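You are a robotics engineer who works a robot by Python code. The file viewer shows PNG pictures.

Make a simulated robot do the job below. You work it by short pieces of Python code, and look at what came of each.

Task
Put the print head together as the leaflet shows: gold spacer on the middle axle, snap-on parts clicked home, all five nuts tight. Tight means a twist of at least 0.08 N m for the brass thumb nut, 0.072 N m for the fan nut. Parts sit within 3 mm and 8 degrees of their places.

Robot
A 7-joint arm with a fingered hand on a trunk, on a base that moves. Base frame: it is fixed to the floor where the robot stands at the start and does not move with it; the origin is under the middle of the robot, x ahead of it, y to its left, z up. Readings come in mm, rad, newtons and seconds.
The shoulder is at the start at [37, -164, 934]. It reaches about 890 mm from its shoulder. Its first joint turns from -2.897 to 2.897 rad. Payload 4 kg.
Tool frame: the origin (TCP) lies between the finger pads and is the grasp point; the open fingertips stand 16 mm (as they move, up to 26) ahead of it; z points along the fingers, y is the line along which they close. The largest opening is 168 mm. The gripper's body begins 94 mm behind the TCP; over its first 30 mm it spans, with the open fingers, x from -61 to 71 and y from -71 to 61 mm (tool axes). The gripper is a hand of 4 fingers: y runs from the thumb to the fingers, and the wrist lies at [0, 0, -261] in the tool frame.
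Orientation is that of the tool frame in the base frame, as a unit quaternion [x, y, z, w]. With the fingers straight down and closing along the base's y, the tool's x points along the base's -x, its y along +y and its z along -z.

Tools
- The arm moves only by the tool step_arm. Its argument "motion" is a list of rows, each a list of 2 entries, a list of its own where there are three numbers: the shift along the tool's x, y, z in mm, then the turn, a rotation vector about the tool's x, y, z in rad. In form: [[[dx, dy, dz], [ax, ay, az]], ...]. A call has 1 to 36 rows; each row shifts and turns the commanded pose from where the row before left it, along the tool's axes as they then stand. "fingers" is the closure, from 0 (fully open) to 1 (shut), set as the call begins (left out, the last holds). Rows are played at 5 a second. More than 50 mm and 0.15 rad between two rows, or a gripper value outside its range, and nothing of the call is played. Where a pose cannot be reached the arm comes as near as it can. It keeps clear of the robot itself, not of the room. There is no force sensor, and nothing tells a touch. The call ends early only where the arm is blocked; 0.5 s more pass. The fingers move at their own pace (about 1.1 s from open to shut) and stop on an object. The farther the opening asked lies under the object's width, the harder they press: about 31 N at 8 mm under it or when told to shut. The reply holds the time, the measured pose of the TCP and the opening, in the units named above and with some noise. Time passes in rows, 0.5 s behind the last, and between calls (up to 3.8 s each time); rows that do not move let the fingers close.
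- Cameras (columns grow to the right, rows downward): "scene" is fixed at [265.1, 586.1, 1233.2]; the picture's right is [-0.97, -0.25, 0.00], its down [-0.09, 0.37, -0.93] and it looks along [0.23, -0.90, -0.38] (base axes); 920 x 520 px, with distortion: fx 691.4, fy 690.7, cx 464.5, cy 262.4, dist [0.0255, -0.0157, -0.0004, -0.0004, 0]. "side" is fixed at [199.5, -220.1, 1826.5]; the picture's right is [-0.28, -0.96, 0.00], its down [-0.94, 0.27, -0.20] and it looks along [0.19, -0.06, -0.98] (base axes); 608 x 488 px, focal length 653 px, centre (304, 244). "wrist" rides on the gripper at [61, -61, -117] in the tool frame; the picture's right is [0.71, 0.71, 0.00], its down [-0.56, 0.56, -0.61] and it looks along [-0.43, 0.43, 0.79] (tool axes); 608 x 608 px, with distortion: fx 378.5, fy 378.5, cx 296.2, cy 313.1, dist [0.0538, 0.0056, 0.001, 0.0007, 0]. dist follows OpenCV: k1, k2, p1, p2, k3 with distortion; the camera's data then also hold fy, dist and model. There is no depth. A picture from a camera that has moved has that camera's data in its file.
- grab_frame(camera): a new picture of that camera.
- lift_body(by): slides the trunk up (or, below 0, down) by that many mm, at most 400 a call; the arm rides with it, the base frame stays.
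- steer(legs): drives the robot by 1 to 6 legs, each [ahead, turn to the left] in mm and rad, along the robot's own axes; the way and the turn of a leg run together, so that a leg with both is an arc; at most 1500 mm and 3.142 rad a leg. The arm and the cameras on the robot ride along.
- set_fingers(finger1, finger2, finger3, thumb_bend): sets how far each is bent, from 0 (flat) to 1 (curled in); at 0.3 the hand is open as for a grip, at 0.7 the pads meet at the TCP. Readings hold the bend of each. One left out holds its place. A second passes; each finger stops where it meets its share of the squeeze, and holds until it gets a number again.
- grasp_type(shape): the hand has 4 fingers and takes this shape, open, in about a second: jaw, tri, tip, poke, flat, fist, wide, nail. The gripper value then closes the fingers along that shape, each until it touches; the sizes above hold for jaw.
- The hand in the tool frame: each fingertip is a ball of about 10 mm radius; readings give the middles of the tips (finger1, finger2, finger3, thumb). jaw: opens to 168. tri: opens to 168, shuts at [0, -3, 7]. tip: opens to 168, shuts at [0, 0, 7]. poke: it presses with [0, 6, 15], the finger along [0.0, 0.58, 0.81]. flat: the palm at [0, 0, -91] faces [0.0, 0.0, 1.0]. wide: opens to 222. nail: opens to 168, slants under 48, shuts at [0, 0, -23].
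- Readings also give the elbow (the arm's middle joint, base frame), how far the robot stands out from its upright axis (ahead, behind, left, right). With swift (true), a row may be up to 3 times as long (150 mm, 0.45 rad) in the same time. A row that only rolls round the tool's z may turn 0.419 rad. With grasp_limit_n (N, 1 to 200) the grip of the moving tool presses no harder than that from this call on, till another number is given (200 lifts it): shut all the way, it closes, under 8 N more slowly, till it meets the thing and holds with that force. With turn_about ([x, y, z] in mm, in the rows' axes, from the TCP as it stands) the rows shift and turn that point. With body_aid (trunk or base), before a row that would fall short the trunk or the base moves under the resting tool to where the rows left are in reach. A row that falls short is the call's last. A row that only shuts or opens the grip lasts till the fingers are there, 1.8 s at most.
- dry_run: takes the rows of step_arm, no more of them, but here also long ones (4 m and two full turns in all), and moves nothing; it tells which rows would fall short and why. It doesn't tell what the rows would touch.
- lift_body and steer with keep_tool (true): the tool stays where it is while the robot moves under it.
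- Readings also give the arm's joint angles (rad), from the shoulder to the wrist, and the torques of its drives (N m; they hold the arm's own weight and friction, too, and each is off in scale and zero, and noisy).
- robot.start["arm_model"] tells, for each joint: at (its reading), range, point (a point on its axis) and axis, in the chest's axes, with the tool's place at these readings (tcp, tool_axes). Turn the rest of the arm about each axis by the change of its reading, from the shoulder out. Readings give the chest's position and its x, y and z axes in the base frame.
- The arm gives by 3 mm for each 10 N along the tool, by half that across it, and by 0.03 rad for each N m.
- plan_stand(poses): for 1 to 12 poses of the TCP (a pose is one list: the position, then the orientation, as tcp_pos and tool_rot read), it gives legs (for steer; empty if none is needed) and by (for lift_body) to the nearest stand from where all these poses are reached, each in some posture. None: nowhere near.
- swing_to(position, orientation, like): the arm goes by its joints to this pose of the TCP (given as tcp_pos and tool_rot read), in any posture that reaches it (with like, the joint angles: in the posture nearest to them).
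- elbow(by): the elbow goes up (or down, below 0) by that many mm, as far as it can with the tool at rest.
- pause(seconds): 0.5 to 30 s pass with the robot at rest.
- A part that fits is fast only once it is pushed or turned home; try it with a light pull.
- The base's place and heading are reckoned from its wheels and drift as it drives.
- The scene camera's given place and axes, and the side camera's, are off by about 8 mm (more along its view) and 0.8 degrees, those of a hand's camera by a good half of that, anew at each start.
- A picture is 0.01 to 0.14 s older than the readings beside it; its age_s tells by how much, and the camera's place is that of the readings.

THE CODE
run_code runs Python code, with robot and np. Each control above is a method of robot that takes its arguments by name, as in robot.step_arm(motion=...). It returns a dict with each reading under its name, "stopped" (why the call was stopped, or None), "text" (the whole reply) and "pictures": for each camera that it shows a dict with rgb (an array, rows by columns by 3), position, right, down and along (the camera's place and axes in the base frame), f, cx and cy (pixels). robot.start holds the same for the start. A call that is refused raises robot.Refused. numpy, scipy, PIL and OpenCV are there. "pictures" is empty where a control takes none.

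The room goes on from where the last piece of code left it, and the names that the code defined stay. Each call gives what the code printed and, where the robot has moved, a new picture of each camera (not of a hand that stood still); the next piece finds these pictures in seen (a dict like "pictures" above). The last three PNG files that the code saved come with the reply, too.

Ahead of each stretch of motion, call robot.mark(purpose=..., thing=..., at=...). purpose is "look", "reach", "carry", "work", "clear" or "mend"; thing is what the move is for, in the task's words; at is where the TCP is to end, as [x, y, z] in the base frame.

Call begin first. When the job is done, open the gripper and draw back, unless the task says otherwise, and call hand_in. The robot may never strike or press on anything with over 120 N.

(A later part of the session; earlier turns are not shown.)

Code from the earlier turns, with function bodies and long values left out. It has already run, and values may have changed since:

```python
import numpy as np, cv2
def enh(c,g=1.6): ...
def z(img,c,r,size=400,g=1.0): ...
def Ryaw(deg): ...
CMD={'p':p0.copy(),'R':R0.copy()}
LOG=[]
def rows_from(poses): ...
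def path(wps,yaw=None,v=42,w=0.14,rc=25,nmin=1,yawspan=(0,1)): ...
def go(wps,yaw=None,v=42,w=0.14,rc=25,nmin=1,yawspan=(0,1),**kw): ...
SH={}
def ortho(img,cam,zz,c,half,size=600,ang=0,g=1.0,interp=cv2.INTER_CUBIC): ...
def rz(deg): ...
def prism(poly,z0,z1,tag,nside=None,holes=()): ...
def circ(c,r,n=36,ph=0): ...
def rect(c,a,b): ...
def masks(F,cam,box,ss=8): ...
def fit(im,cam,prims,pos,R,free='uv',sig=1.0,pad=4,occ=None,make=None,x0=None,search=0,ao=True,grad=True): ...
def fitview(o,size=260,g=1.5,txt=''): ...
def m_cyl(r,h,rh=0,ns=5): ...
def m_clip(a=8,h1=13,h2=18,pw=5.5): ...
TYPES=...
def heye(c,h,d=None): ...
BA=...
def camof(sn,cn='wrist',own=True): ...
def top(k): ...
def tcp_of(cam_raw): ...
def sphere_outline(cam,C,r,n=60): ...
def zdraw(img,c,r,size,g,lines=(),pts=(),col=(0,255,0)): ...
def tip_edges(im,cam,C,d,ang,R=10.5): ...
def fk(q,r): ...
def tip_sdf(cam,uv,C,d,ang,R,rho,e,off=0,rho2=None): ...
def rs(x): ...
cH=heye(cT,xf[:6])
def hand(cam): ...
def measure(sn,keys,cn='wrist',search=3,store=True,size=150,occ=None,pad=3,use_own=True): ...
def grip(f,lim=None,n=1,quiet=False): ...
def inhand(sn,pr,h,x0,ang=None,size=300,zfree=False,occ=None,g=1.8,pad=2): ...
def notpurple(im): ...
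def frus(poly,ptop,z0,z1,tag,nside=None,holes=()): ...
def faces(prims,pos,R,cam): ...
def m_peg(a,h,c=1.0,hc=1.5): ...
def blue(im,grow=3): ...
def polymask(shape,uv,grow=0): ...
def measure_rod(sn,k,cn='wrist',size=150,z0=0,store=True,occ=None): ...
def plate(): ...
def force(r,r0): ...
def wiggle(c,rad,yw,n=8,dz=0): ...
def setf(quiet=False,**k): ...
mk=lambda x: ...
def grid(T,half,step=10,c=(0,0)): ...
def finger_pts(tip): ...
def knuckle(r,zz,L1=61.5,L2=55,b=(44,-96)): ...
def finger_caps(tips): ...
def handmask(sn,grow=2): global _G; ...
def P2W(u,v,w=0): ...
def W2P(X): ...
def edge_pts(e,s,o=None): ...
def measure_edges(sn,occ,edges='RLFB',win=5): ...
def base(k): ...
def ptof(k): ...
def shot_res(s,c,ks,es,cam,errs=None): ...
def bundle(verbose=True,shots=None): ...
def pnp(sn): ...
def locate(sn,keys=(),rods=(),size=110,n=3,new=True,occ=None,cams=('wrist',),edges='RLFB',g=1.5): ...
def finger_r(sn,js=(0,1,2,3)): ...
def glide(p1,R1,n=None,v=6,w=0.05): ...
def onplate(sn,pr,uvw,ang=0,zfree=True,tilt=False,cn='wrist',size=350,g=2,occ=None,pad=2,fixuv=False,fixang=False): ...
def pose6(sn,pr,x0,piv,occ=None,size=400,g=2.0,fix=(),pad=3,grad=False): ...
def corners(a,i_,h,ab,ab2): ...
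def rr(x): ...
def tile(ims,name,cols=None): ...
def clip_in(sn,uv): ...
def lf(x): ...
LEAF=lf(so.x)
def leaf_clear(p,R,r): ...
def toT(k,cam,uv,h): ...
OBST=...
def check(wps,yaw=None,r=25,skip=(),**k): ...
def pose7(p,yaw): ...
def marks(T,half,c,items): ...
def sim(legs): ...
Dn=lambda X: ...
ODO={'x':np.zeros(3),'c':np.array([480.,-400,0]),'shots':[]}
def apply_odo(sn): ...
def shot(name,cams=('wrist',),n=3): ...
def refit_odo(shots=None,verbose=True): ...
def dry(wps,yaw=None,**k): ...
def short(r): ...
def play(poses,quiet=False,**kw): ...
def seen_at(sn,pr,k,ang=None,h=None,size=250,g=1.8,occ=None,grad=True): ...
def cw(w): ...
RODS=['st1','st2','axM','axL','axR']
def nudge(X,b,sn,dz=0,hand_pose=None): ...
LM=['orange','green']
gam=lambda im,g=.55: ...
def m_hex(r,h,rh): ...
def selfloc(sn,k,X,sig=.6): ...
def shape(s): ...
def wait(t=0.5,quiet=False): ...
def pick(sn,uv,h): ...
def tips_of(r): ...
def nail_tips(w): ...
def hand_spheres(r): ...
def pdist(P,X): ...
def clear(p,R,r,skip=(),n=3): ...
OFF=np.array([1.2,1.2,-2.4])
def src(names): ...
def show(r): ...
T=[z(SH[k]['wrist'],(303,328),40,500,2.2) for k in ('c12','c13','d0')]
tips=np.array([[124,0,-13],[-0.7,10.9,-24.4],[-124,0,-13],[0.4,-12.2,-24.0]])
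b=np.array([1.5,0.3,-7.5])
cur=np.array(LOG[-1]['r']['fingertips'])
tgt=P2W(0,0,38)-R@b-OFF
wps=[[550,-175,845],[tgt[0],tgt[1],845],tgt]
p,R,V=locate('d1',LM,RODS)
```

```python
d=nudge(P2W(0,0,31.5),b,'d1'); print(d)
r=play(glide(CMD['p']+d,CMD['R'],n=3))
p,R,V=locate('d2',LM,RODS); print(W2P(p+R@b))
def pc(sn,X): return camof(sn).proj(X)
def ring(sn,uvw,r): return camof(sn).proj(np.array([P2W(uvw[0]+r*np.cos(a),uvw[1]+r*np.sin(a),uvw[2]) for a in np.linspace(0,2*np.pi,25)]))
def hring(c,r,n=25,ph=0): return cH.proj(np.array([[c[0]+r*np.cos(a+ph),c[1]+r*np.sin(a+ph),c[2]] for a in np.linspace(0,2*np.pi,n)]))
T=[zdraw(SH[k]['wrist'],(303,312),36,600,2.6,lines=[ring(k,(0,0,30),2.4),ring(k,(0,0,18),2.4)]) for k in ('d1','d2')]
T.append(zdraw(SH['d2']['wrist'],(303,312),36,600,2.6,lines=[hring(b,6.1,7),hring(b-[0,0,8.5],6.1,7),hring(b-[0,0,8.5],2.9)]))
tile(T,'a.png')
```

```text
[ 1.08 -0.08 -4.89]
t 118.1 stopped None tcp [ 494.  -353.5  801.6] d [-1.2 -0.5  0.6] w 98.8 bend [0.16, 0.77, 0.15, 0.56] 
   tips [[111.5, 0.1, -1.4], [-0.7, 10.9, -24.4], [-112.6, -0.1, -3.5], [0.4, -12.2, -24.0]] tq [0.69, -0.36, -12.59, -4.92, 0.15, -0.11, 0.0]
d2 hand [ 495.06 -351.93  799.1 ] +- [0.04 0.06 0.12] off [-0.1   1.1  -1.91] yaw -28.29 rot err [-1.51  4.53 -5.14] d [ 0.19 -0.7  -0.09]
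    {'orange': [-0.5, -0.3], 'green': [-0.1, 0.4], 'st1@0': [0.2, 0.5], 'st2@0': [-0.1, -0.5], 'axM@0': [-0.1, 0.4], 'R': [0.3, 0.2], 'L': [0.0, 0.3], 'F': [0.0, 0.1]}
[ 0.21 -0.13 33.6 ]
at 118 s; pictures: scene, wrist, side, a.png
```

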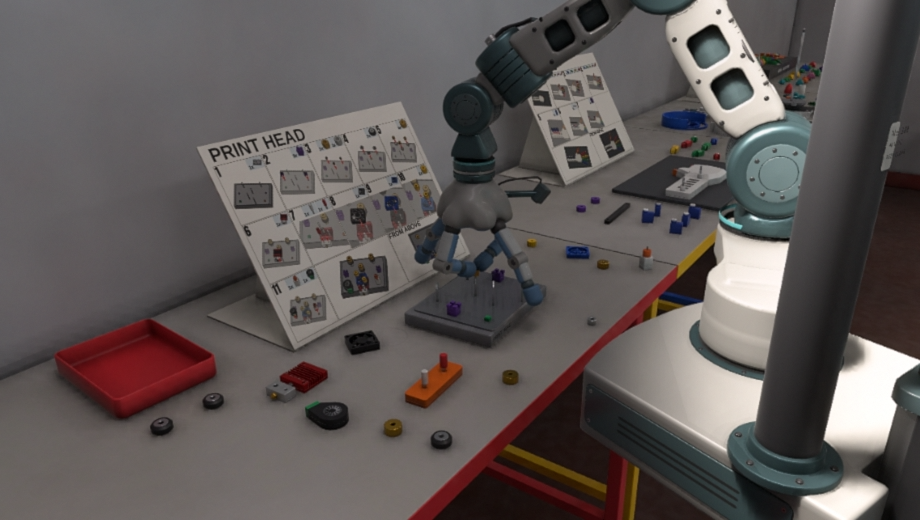

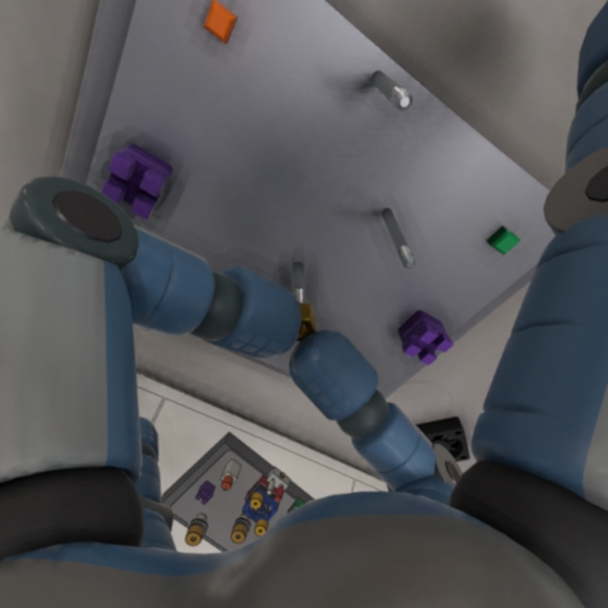

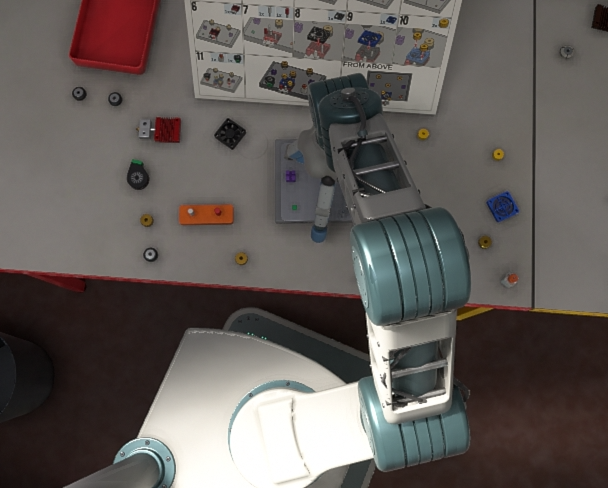

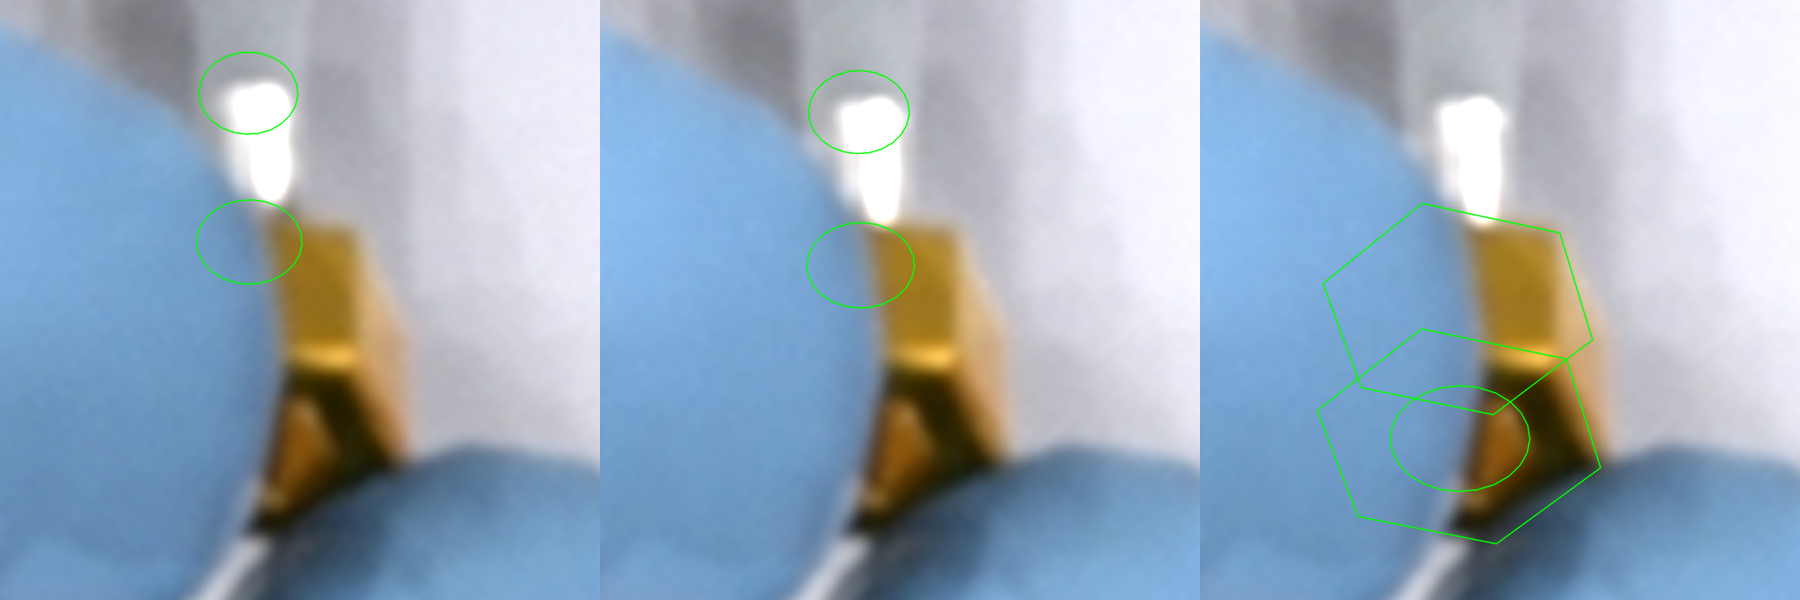

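```python
V=[]
for x0,fix in (([1.5,0.3,-7.5,0,0,0],(2,3,4)),([1.5,0.3,-7.5,0,0,10],(2,3,4)),([1.5,0.3,-7.5,0,0,-10],(2,)),([1.5,0.3,-7.5,0,0,-10],(3,4))):
    y,b_,v=pose6('d2',TYPES['gold'][0],x0,0,fix=fix,size=380,g=2.5); V.append(v)
tile(V,'a.png')
```

```text
d2 pivot [ 1.02  0.87 -7.5 ] rot [ 0.    0.   -5.12] base [ 1.02  0.87 -7.5 ] rms 11.1
d2 pivot [ 1.07  0.77 -7.5 ] rot [ 0.    0.   -3.97] base [ 1.07  0.77 -7.5 ] rms 11.7
d2 pivot [ 1.54  0.41 -7.5 ] rot [ 4.15  4.29 -4.59] base [ 1.54  0.41 -7.5 ] rms 10.1
d2 pivot [ 2.04 -0.37 -9.4 ] rot [ 0.    0.   -4.18] base [ 2.04 -0.37 -9.4 ] rms 10.8
at 118 s; pictures: a.png
```

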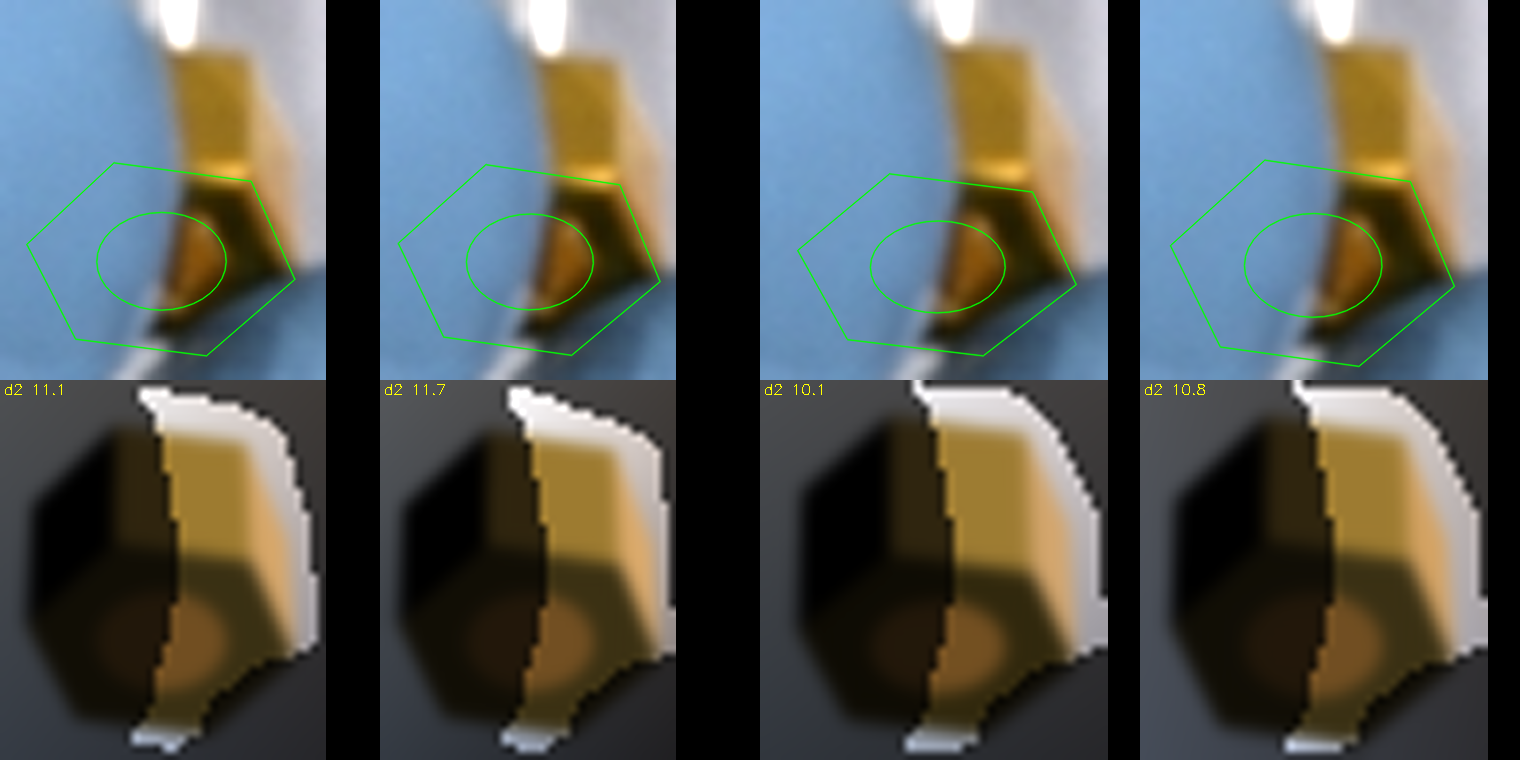

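```python
b=np.array([1.6,0.2,-8.0]); r0=LOG[-1]['r']
d=nudge(P2W(0,0,27.5),b,'d2'); print(d)
r=play(glide(CMD['p']+d,CMD['R'],n=6)); print(force(r,r0))
p,R,V=locate('d3',LM,RODS); print(W2P(p+R@b))
T=[zdraw(SH[k]['wrist'],(303,312),36,600,2.6,lines=[ring(k,(0,0,30),2.4),hring([1.02,.87,-16],6.1,7,np.radians(5))]) for k in ('d2','d3')]
tile(T,'a.png')
```

```text
[ 0.31  0.2  -6.6 ]
t 119.6 stopped None tcp [ 495.3 -354.2  793.4] d [-0.2 -1.4 -1. ] w 98.8 bend [0.16, 0.77, 0.15, 0.56] 
   tips [[111.5, 0.1, -1.4], [-0.7, 10.9, -24.4], [-112.6, -0.1, -3.5], [0.4, -12.2, -24.0]] tq [0.52, -0.04, -12.44, -4.99, 0.06, -0.09, -0.01]
[-0.42  0.2   0.59]
d3 hand [ 495.58 -351.85  791.55] +- [0.04 0.05 0.11] off [ 0.12  0.97 -2.86] yaw -28.31 rot err [-2.75  3.88 -5.39] d [ 0.33 -0.25  0.04]
    {'orange': [-0.5, -0.2], 'st1@0': [0.5, 1.2], 'st2@0': [0.3, 0.2], 'axM@0': [-0.0, 1.3], 'R': [0.1, 0.2], 'L': [-0.4, 0.7], 'F': [0.0, 0.1], 'B': [0.2, 0.1]}
[ 0.06  0.23 26.55]
at 120 s; pictures: scene, wrist, side, a.png
```

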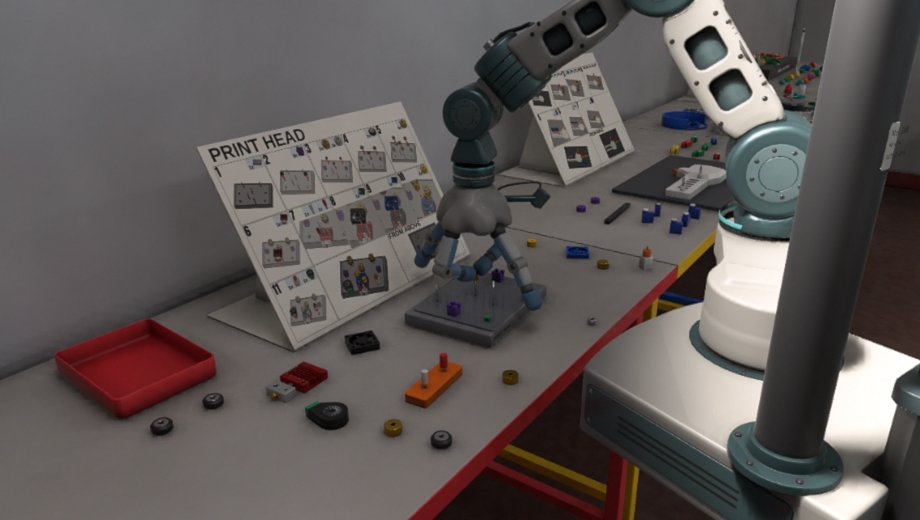

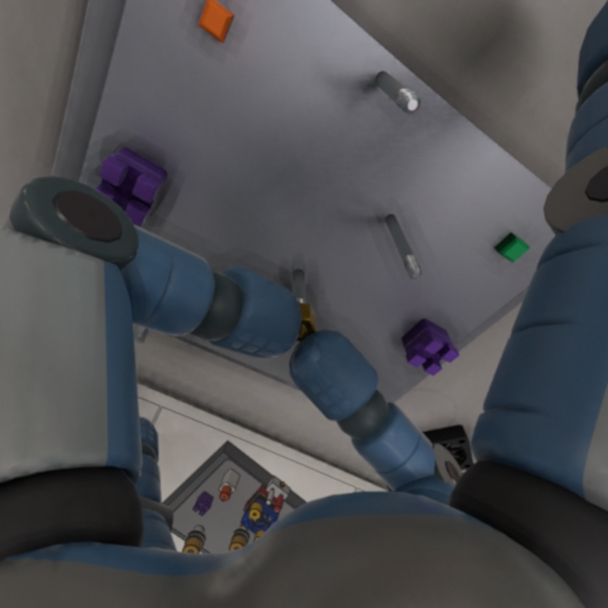

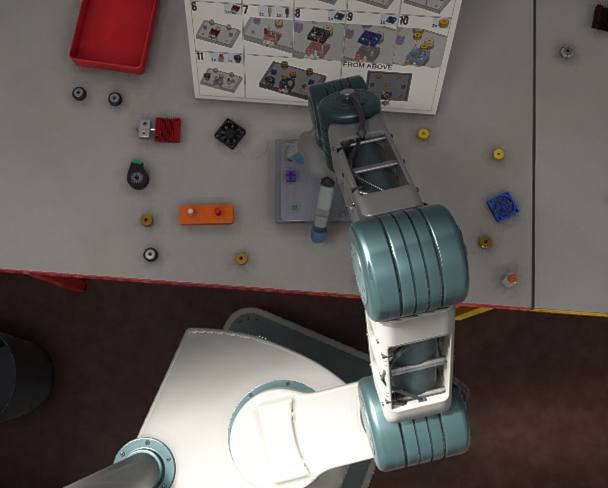

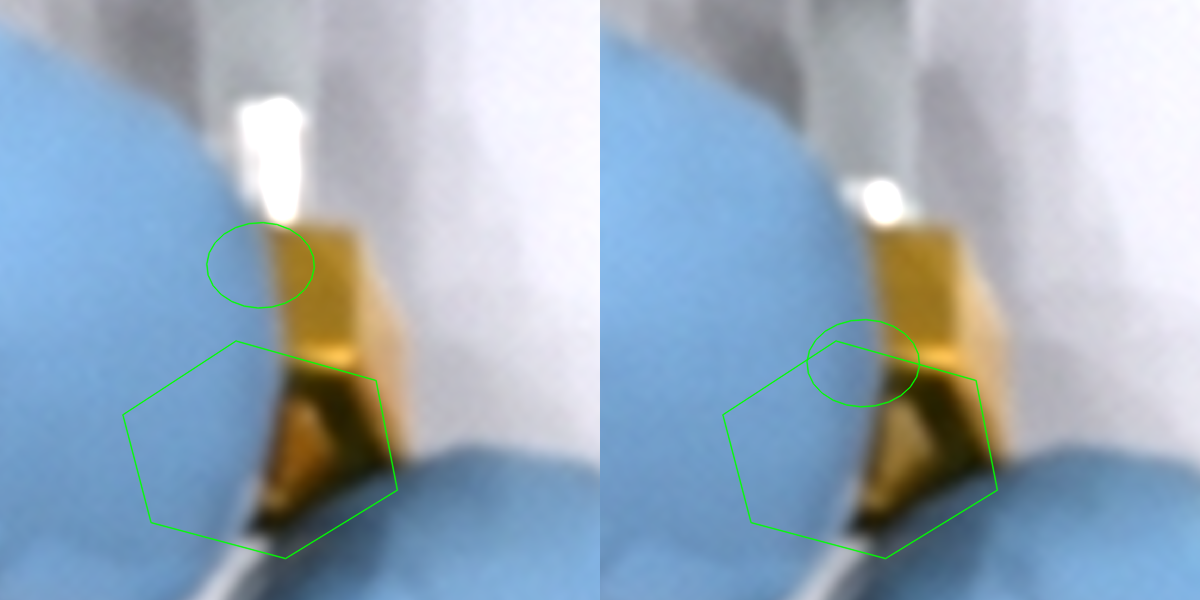

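```python
r=play(glide(CMD['p']+[-.15,0,-4.8],CMD['R'],n=3)); print(force(r,r0))
p,R,V=locate('d4',LM,RODS); print(W2P(p+R@b))
T=[zdraw(SH[k]['wrist'],(303,312),36,600,2.6,lines=[ring(k,(0,0,30),2.4)]) for k in ('d3','d4')]
tile(T,'a.png')
```

```text
t 120.5 stopped None tcp [ 494.7 -353.   788.1] d [-0.6 -0.2 -1.5] w 98.8 bend [0.16, 0.77, 0.15, 0.56] 
   tips [[111.5, 0.1, -1.4], [-0.7, 10.9, -24.4], [-112.6, -0.1, -3.5], [0.4, -12.2, -24.0]] tq [1.37, 0.15, -12.54, -4.76, 0.49, -0.1, -0.02]
[ 0.41  1.42 -0.02]
d4 hand [ 494.9  -352.53  785.86] +- [0.04 0.05 0.15] off [-0.41  0.3  -3.75] yaw -28.18 rot err [-3.71  3.96 -3.16] d [ 1.12 -0.4  -1.43]
    {'orange': [-0.4, 0.2], 'st1@0': [1.3, 2.6], 'st2@0': [1.5, 1.0], 'axM@0': [0.6, 2.4], 'R': [0.0, 0.1], 'L': [0.4, 0.2], 'F': [-0.0, 0.2]}
[ 0.88 -0.24 20.86]
at 121 s; pictures: scene, wrist, side, a.png
```

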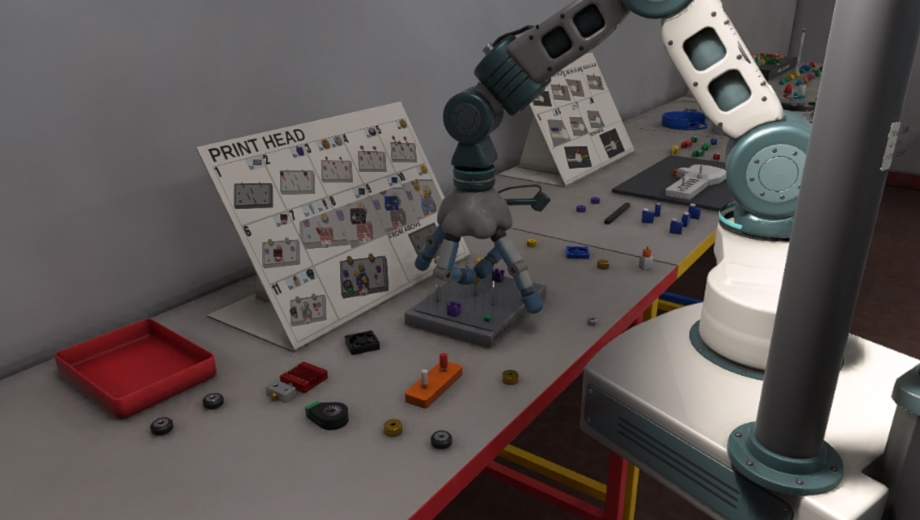

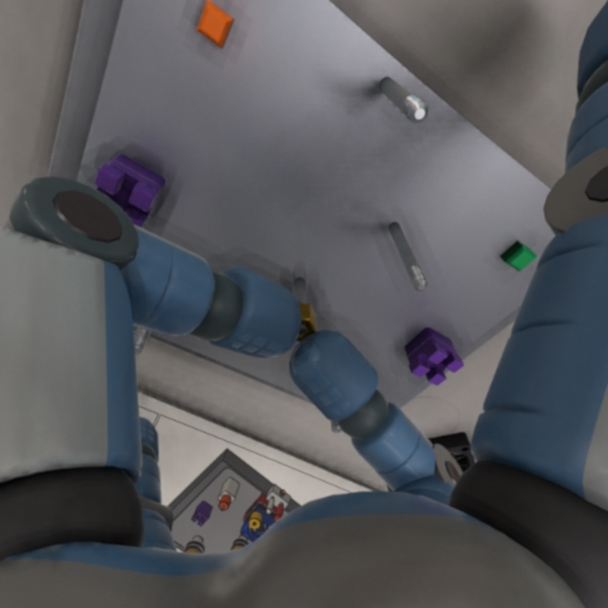

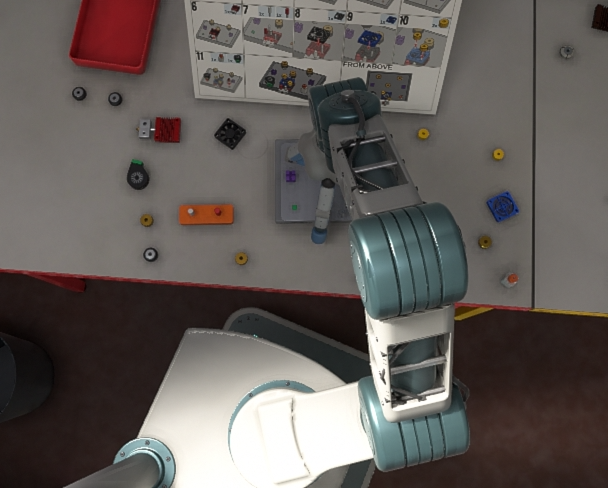

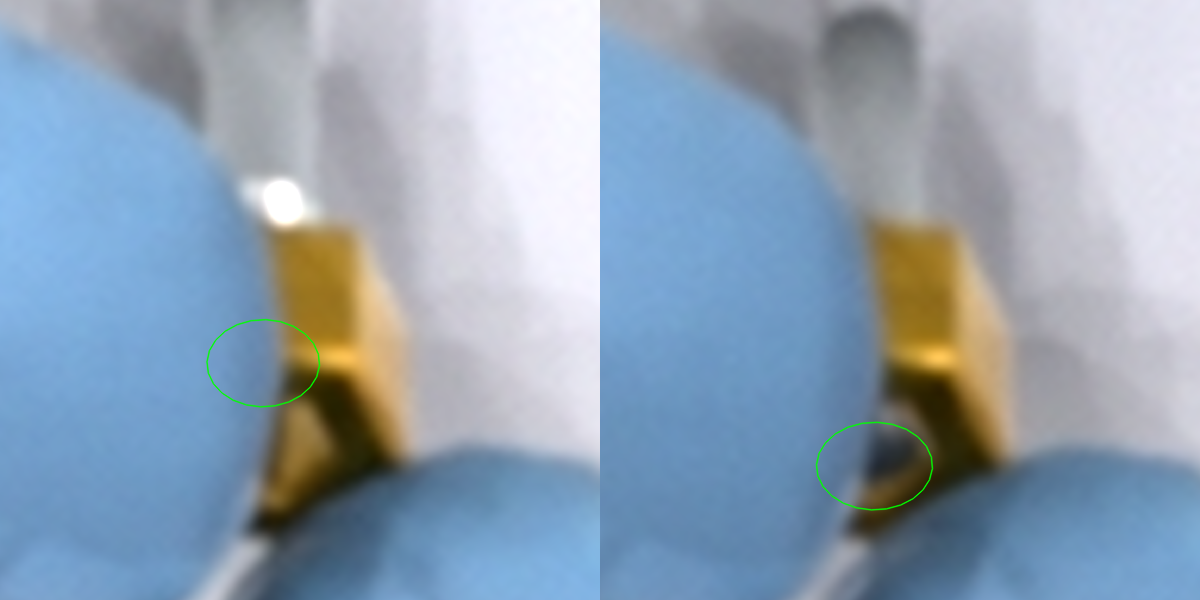

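```python
robot.mark(purpose='clear',thing='gold spacer',at=[float(v) for v in CMD['p']+[0,0,50]])
r=grip(cw(45),30,n=2)
s=shot('d5'); tile([enh(s['wrist']['rgb'],1.6),z(s['wrist'],(303,300),60,608,2.2)],'a.png')
```

```text
t 122.0 stopped None tcp [ 494.7 -353.5  788.1] d [-0.6 -0.7 -1.5] w 45.2 bend [0.05, 0.65, 0.05, 0.45] 
   tips [[124.1, 0.2, -12.1], [0.3, 32.3, -24.4], [-122.8, 0.1, -12.6], [-0.5, -32.5, -22.8]] tq [0.59, 0.0, -12.56, -4.94, 0.06, -0.05, 0.01]
at 122 s; pictures: scene, wrist, side, a.png
```

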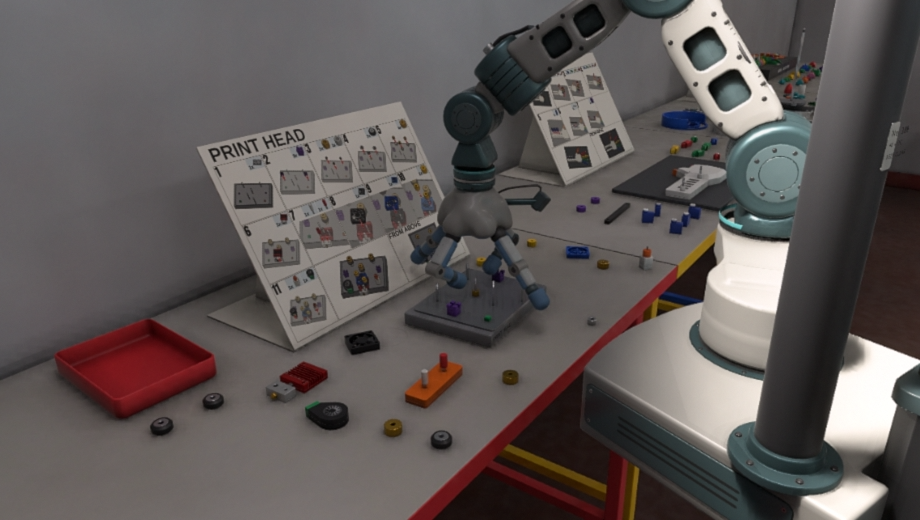

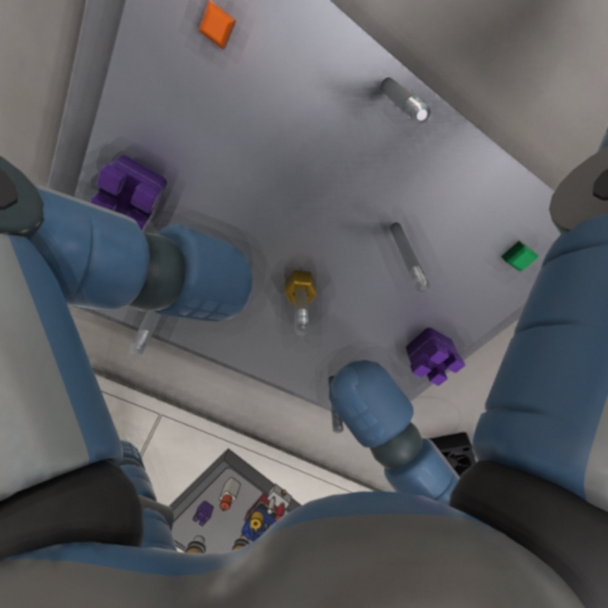

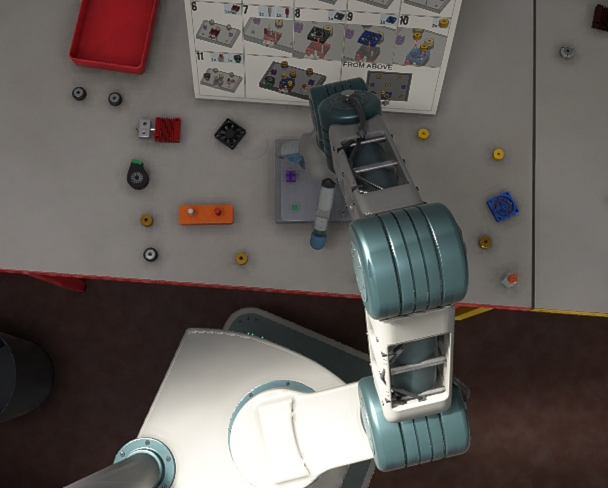

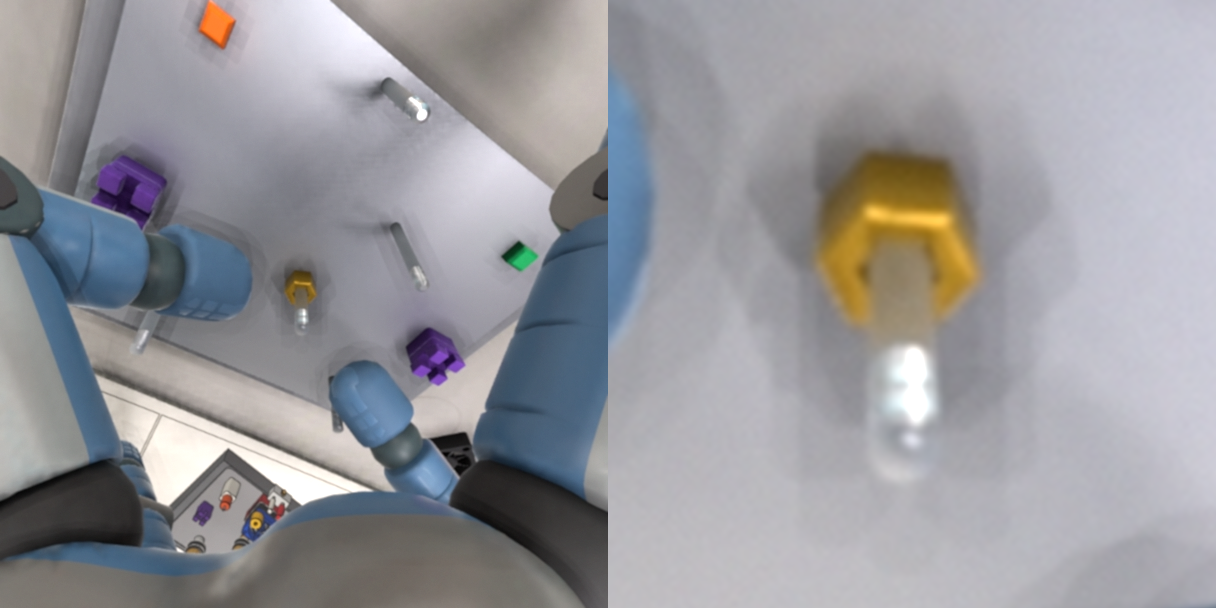

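```python
print({k:[c for c in v if c!='log'] for k,v in SH.items() if 'side' in v or 'scene' in v})
s=shot('d5b',('side','scene'),12)
ks=[k for k,v in SH.items() if 'side' in v]
im0=SH['start']['side']; 
tile([cv2.resize(enh(im0['f32'] if 'f32' in im0 else im0['rgb'],1.4)[:340],None,fx=3,fy=3,interpolation=cv2.INTER_CUBIC)],'a.png')
tile([cv2.resize(enh(s['scene']['f32'],1.5)[150:470,330:730],None,fx=4.5,fy=4.5,interpolation=cv2.INTER_CUBIC)],'b.png')
```

```text
{'start': ['wrist', 'scene', 'side'], 'a1': ['wrist', 'side'], 'a2': ['wrist', 'scene'], 'a3': ['wrist', 'scene'], 'a4': ['wrist', 'scene'], 'a6': ['wrist', 'scene'], 'a9': ['wrist', 'scene'], 'a11': ['wrist', 'scene'], 'a12': ['wrist', 'scene'], 'a15': ['wrist', 'scene'], 'a16': ['wrist', 'scene'], 'a19': ['wrist', 'scene'], 'b1': ['wrist', 'side'], 'c5': ['wrist', 'scene'], 'c6': ['wrist', 'scene'], 'c7': ['wrist', 'scene'], 'c11': ['wrist', 'scene'], 'c12': ['wrist', 'scene'], 'c13': ['wrist', 'scene'], 'd0': ['wrist', 'scene', 'side']}
Traceback (most recent call last):
  File "code95", line 2, in <module>
    s=shot('d5b',('side','scene'),12)
  File "code58", line 10, in shot
    apply_odo(name); return SH[name]
    ~~~~~~~~~^^^^^^
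  File "code58", line 4, in apply_odo
    w=SH[sn]['wrist']; raw=w.setdefault('raw',{k:np.array(w[k]) for k in ('position','right','down','along')}); Q=rz(np.degrees(ODO['x'][2]))
      ~~~~~~^^^^^^^^^
KeyError: 'wrist'
at 122 s; pictures: none, as the robot has not moved
```

```python
ODO['shots'].remove('d5b'); SH.pop('d5b')
s=shot('d5b',('wrist','side','scene'),10)
im0=SH['start']['side']; 
tile([cv2.resize(enh(im0['f32'] if 'f32' in im0 else im0['rgb'],1.4)[:340],None,fx=3,fy=3,interpolation=cv2.INTER_CUBIC)],'a.png')
tile([cv2.resize(enh(s['scene']['f32'],1.5)[150:400,330:730],None,fx=4.5,fy=4.5,interpolation=cv2.INTER_CUBIC)],'b.png')
```

```text
at 122 s; pictures: a.png, b.png
```

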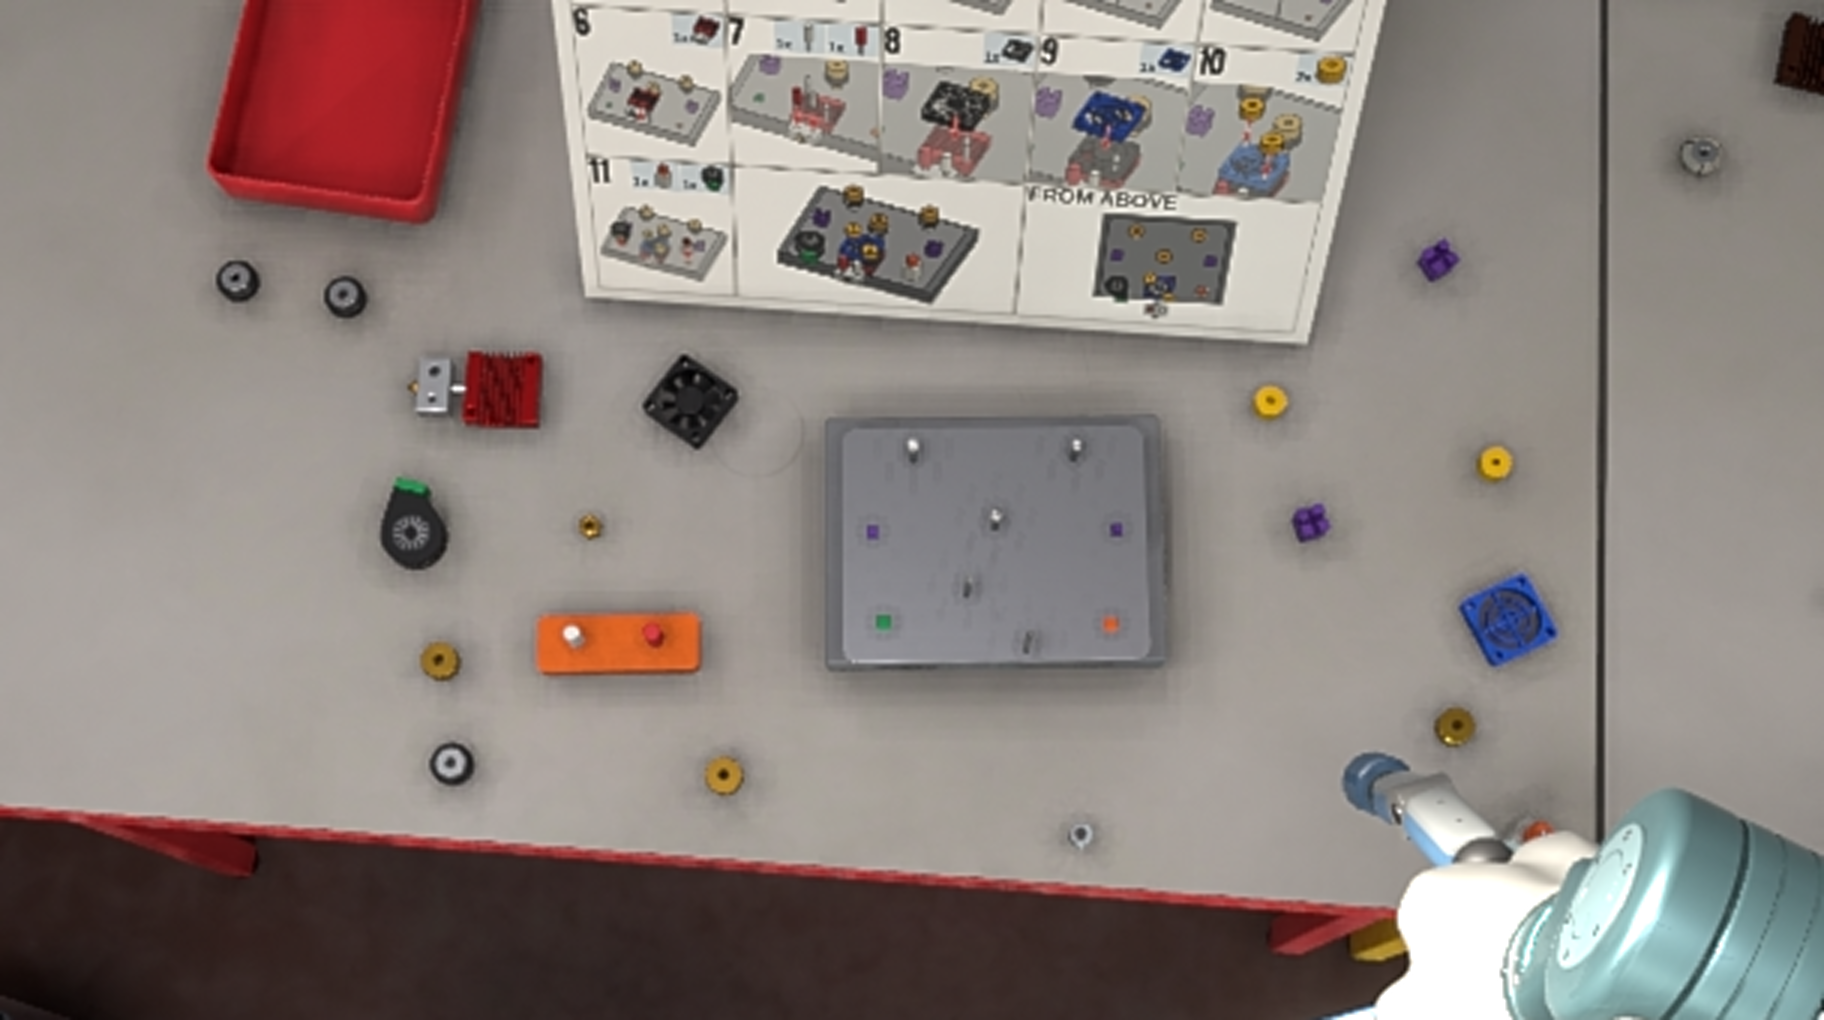

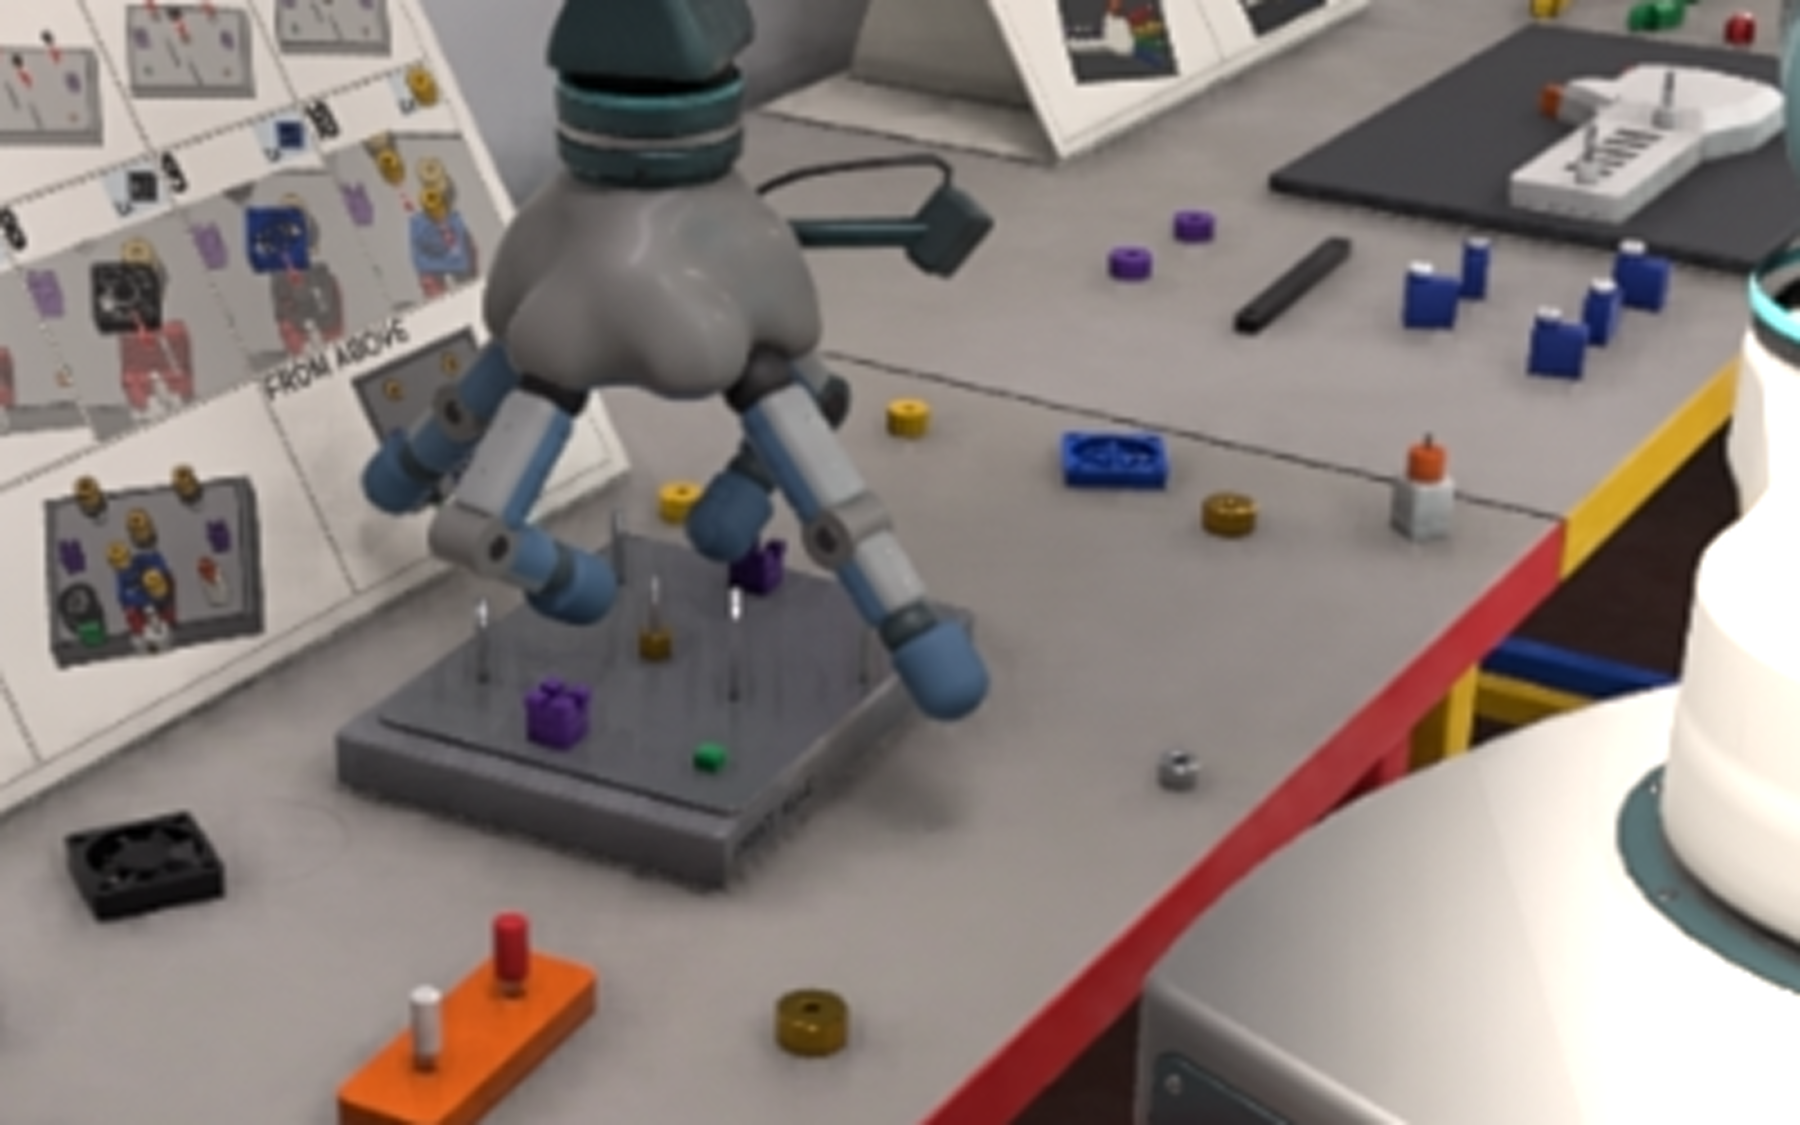

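```python
def leafview(sn,cn,a0,a1,b0,b1,size=900,g=1.3):
    cam=camof(sn,cn); e=LEAF[1]-LEAF[0]; u=LEAF[3]-LEAF[0]; W=size; H=int(size*(b1-b0)*np.linalg.norm(u)/((a1-a0)*np.linalg.norm(e)))
    X=LEAF[0]+np.linspace(a0,a1,W)[None,:,None]*e+np.linspace(b1,b0,H)[:,None,None]*u
    uv=cam.proj(X).astype(np.float32); im=SH[sn][cn]; im=im['f32'] if 'f32' in im else im['rgb'].astype(np.float32)
    return enh(cv2.remap(im,uv[...,0],uv[...,1],cv2.INTER_LANCZOS4),g)
tile([leafview('start','scene',0,1,.55,1,1800)],'a.png')
tile([z(s['scene'],(135,360),100,900,1.6),z(s['side'],(115,40),60,900,1.6)],'b.png')
# which wrist shots saw the step-3 panel?
X3=LEAF[0]+.5*(LEAF[1]-LEAF[0])+.8*(LEAF[3]-LEAF[0])
for k in SH:
    c=camof(k); uv=c.proj(X3)
    if (X3-c.t)@c.R[:,2]>0 and 0<uv[0]<608 and 0<uv[1]<608: print(k,uv.round(),np.linalg.norm(X3-c.t).round())
```

```text
at 122 s; pictures: a.png, b.png
```

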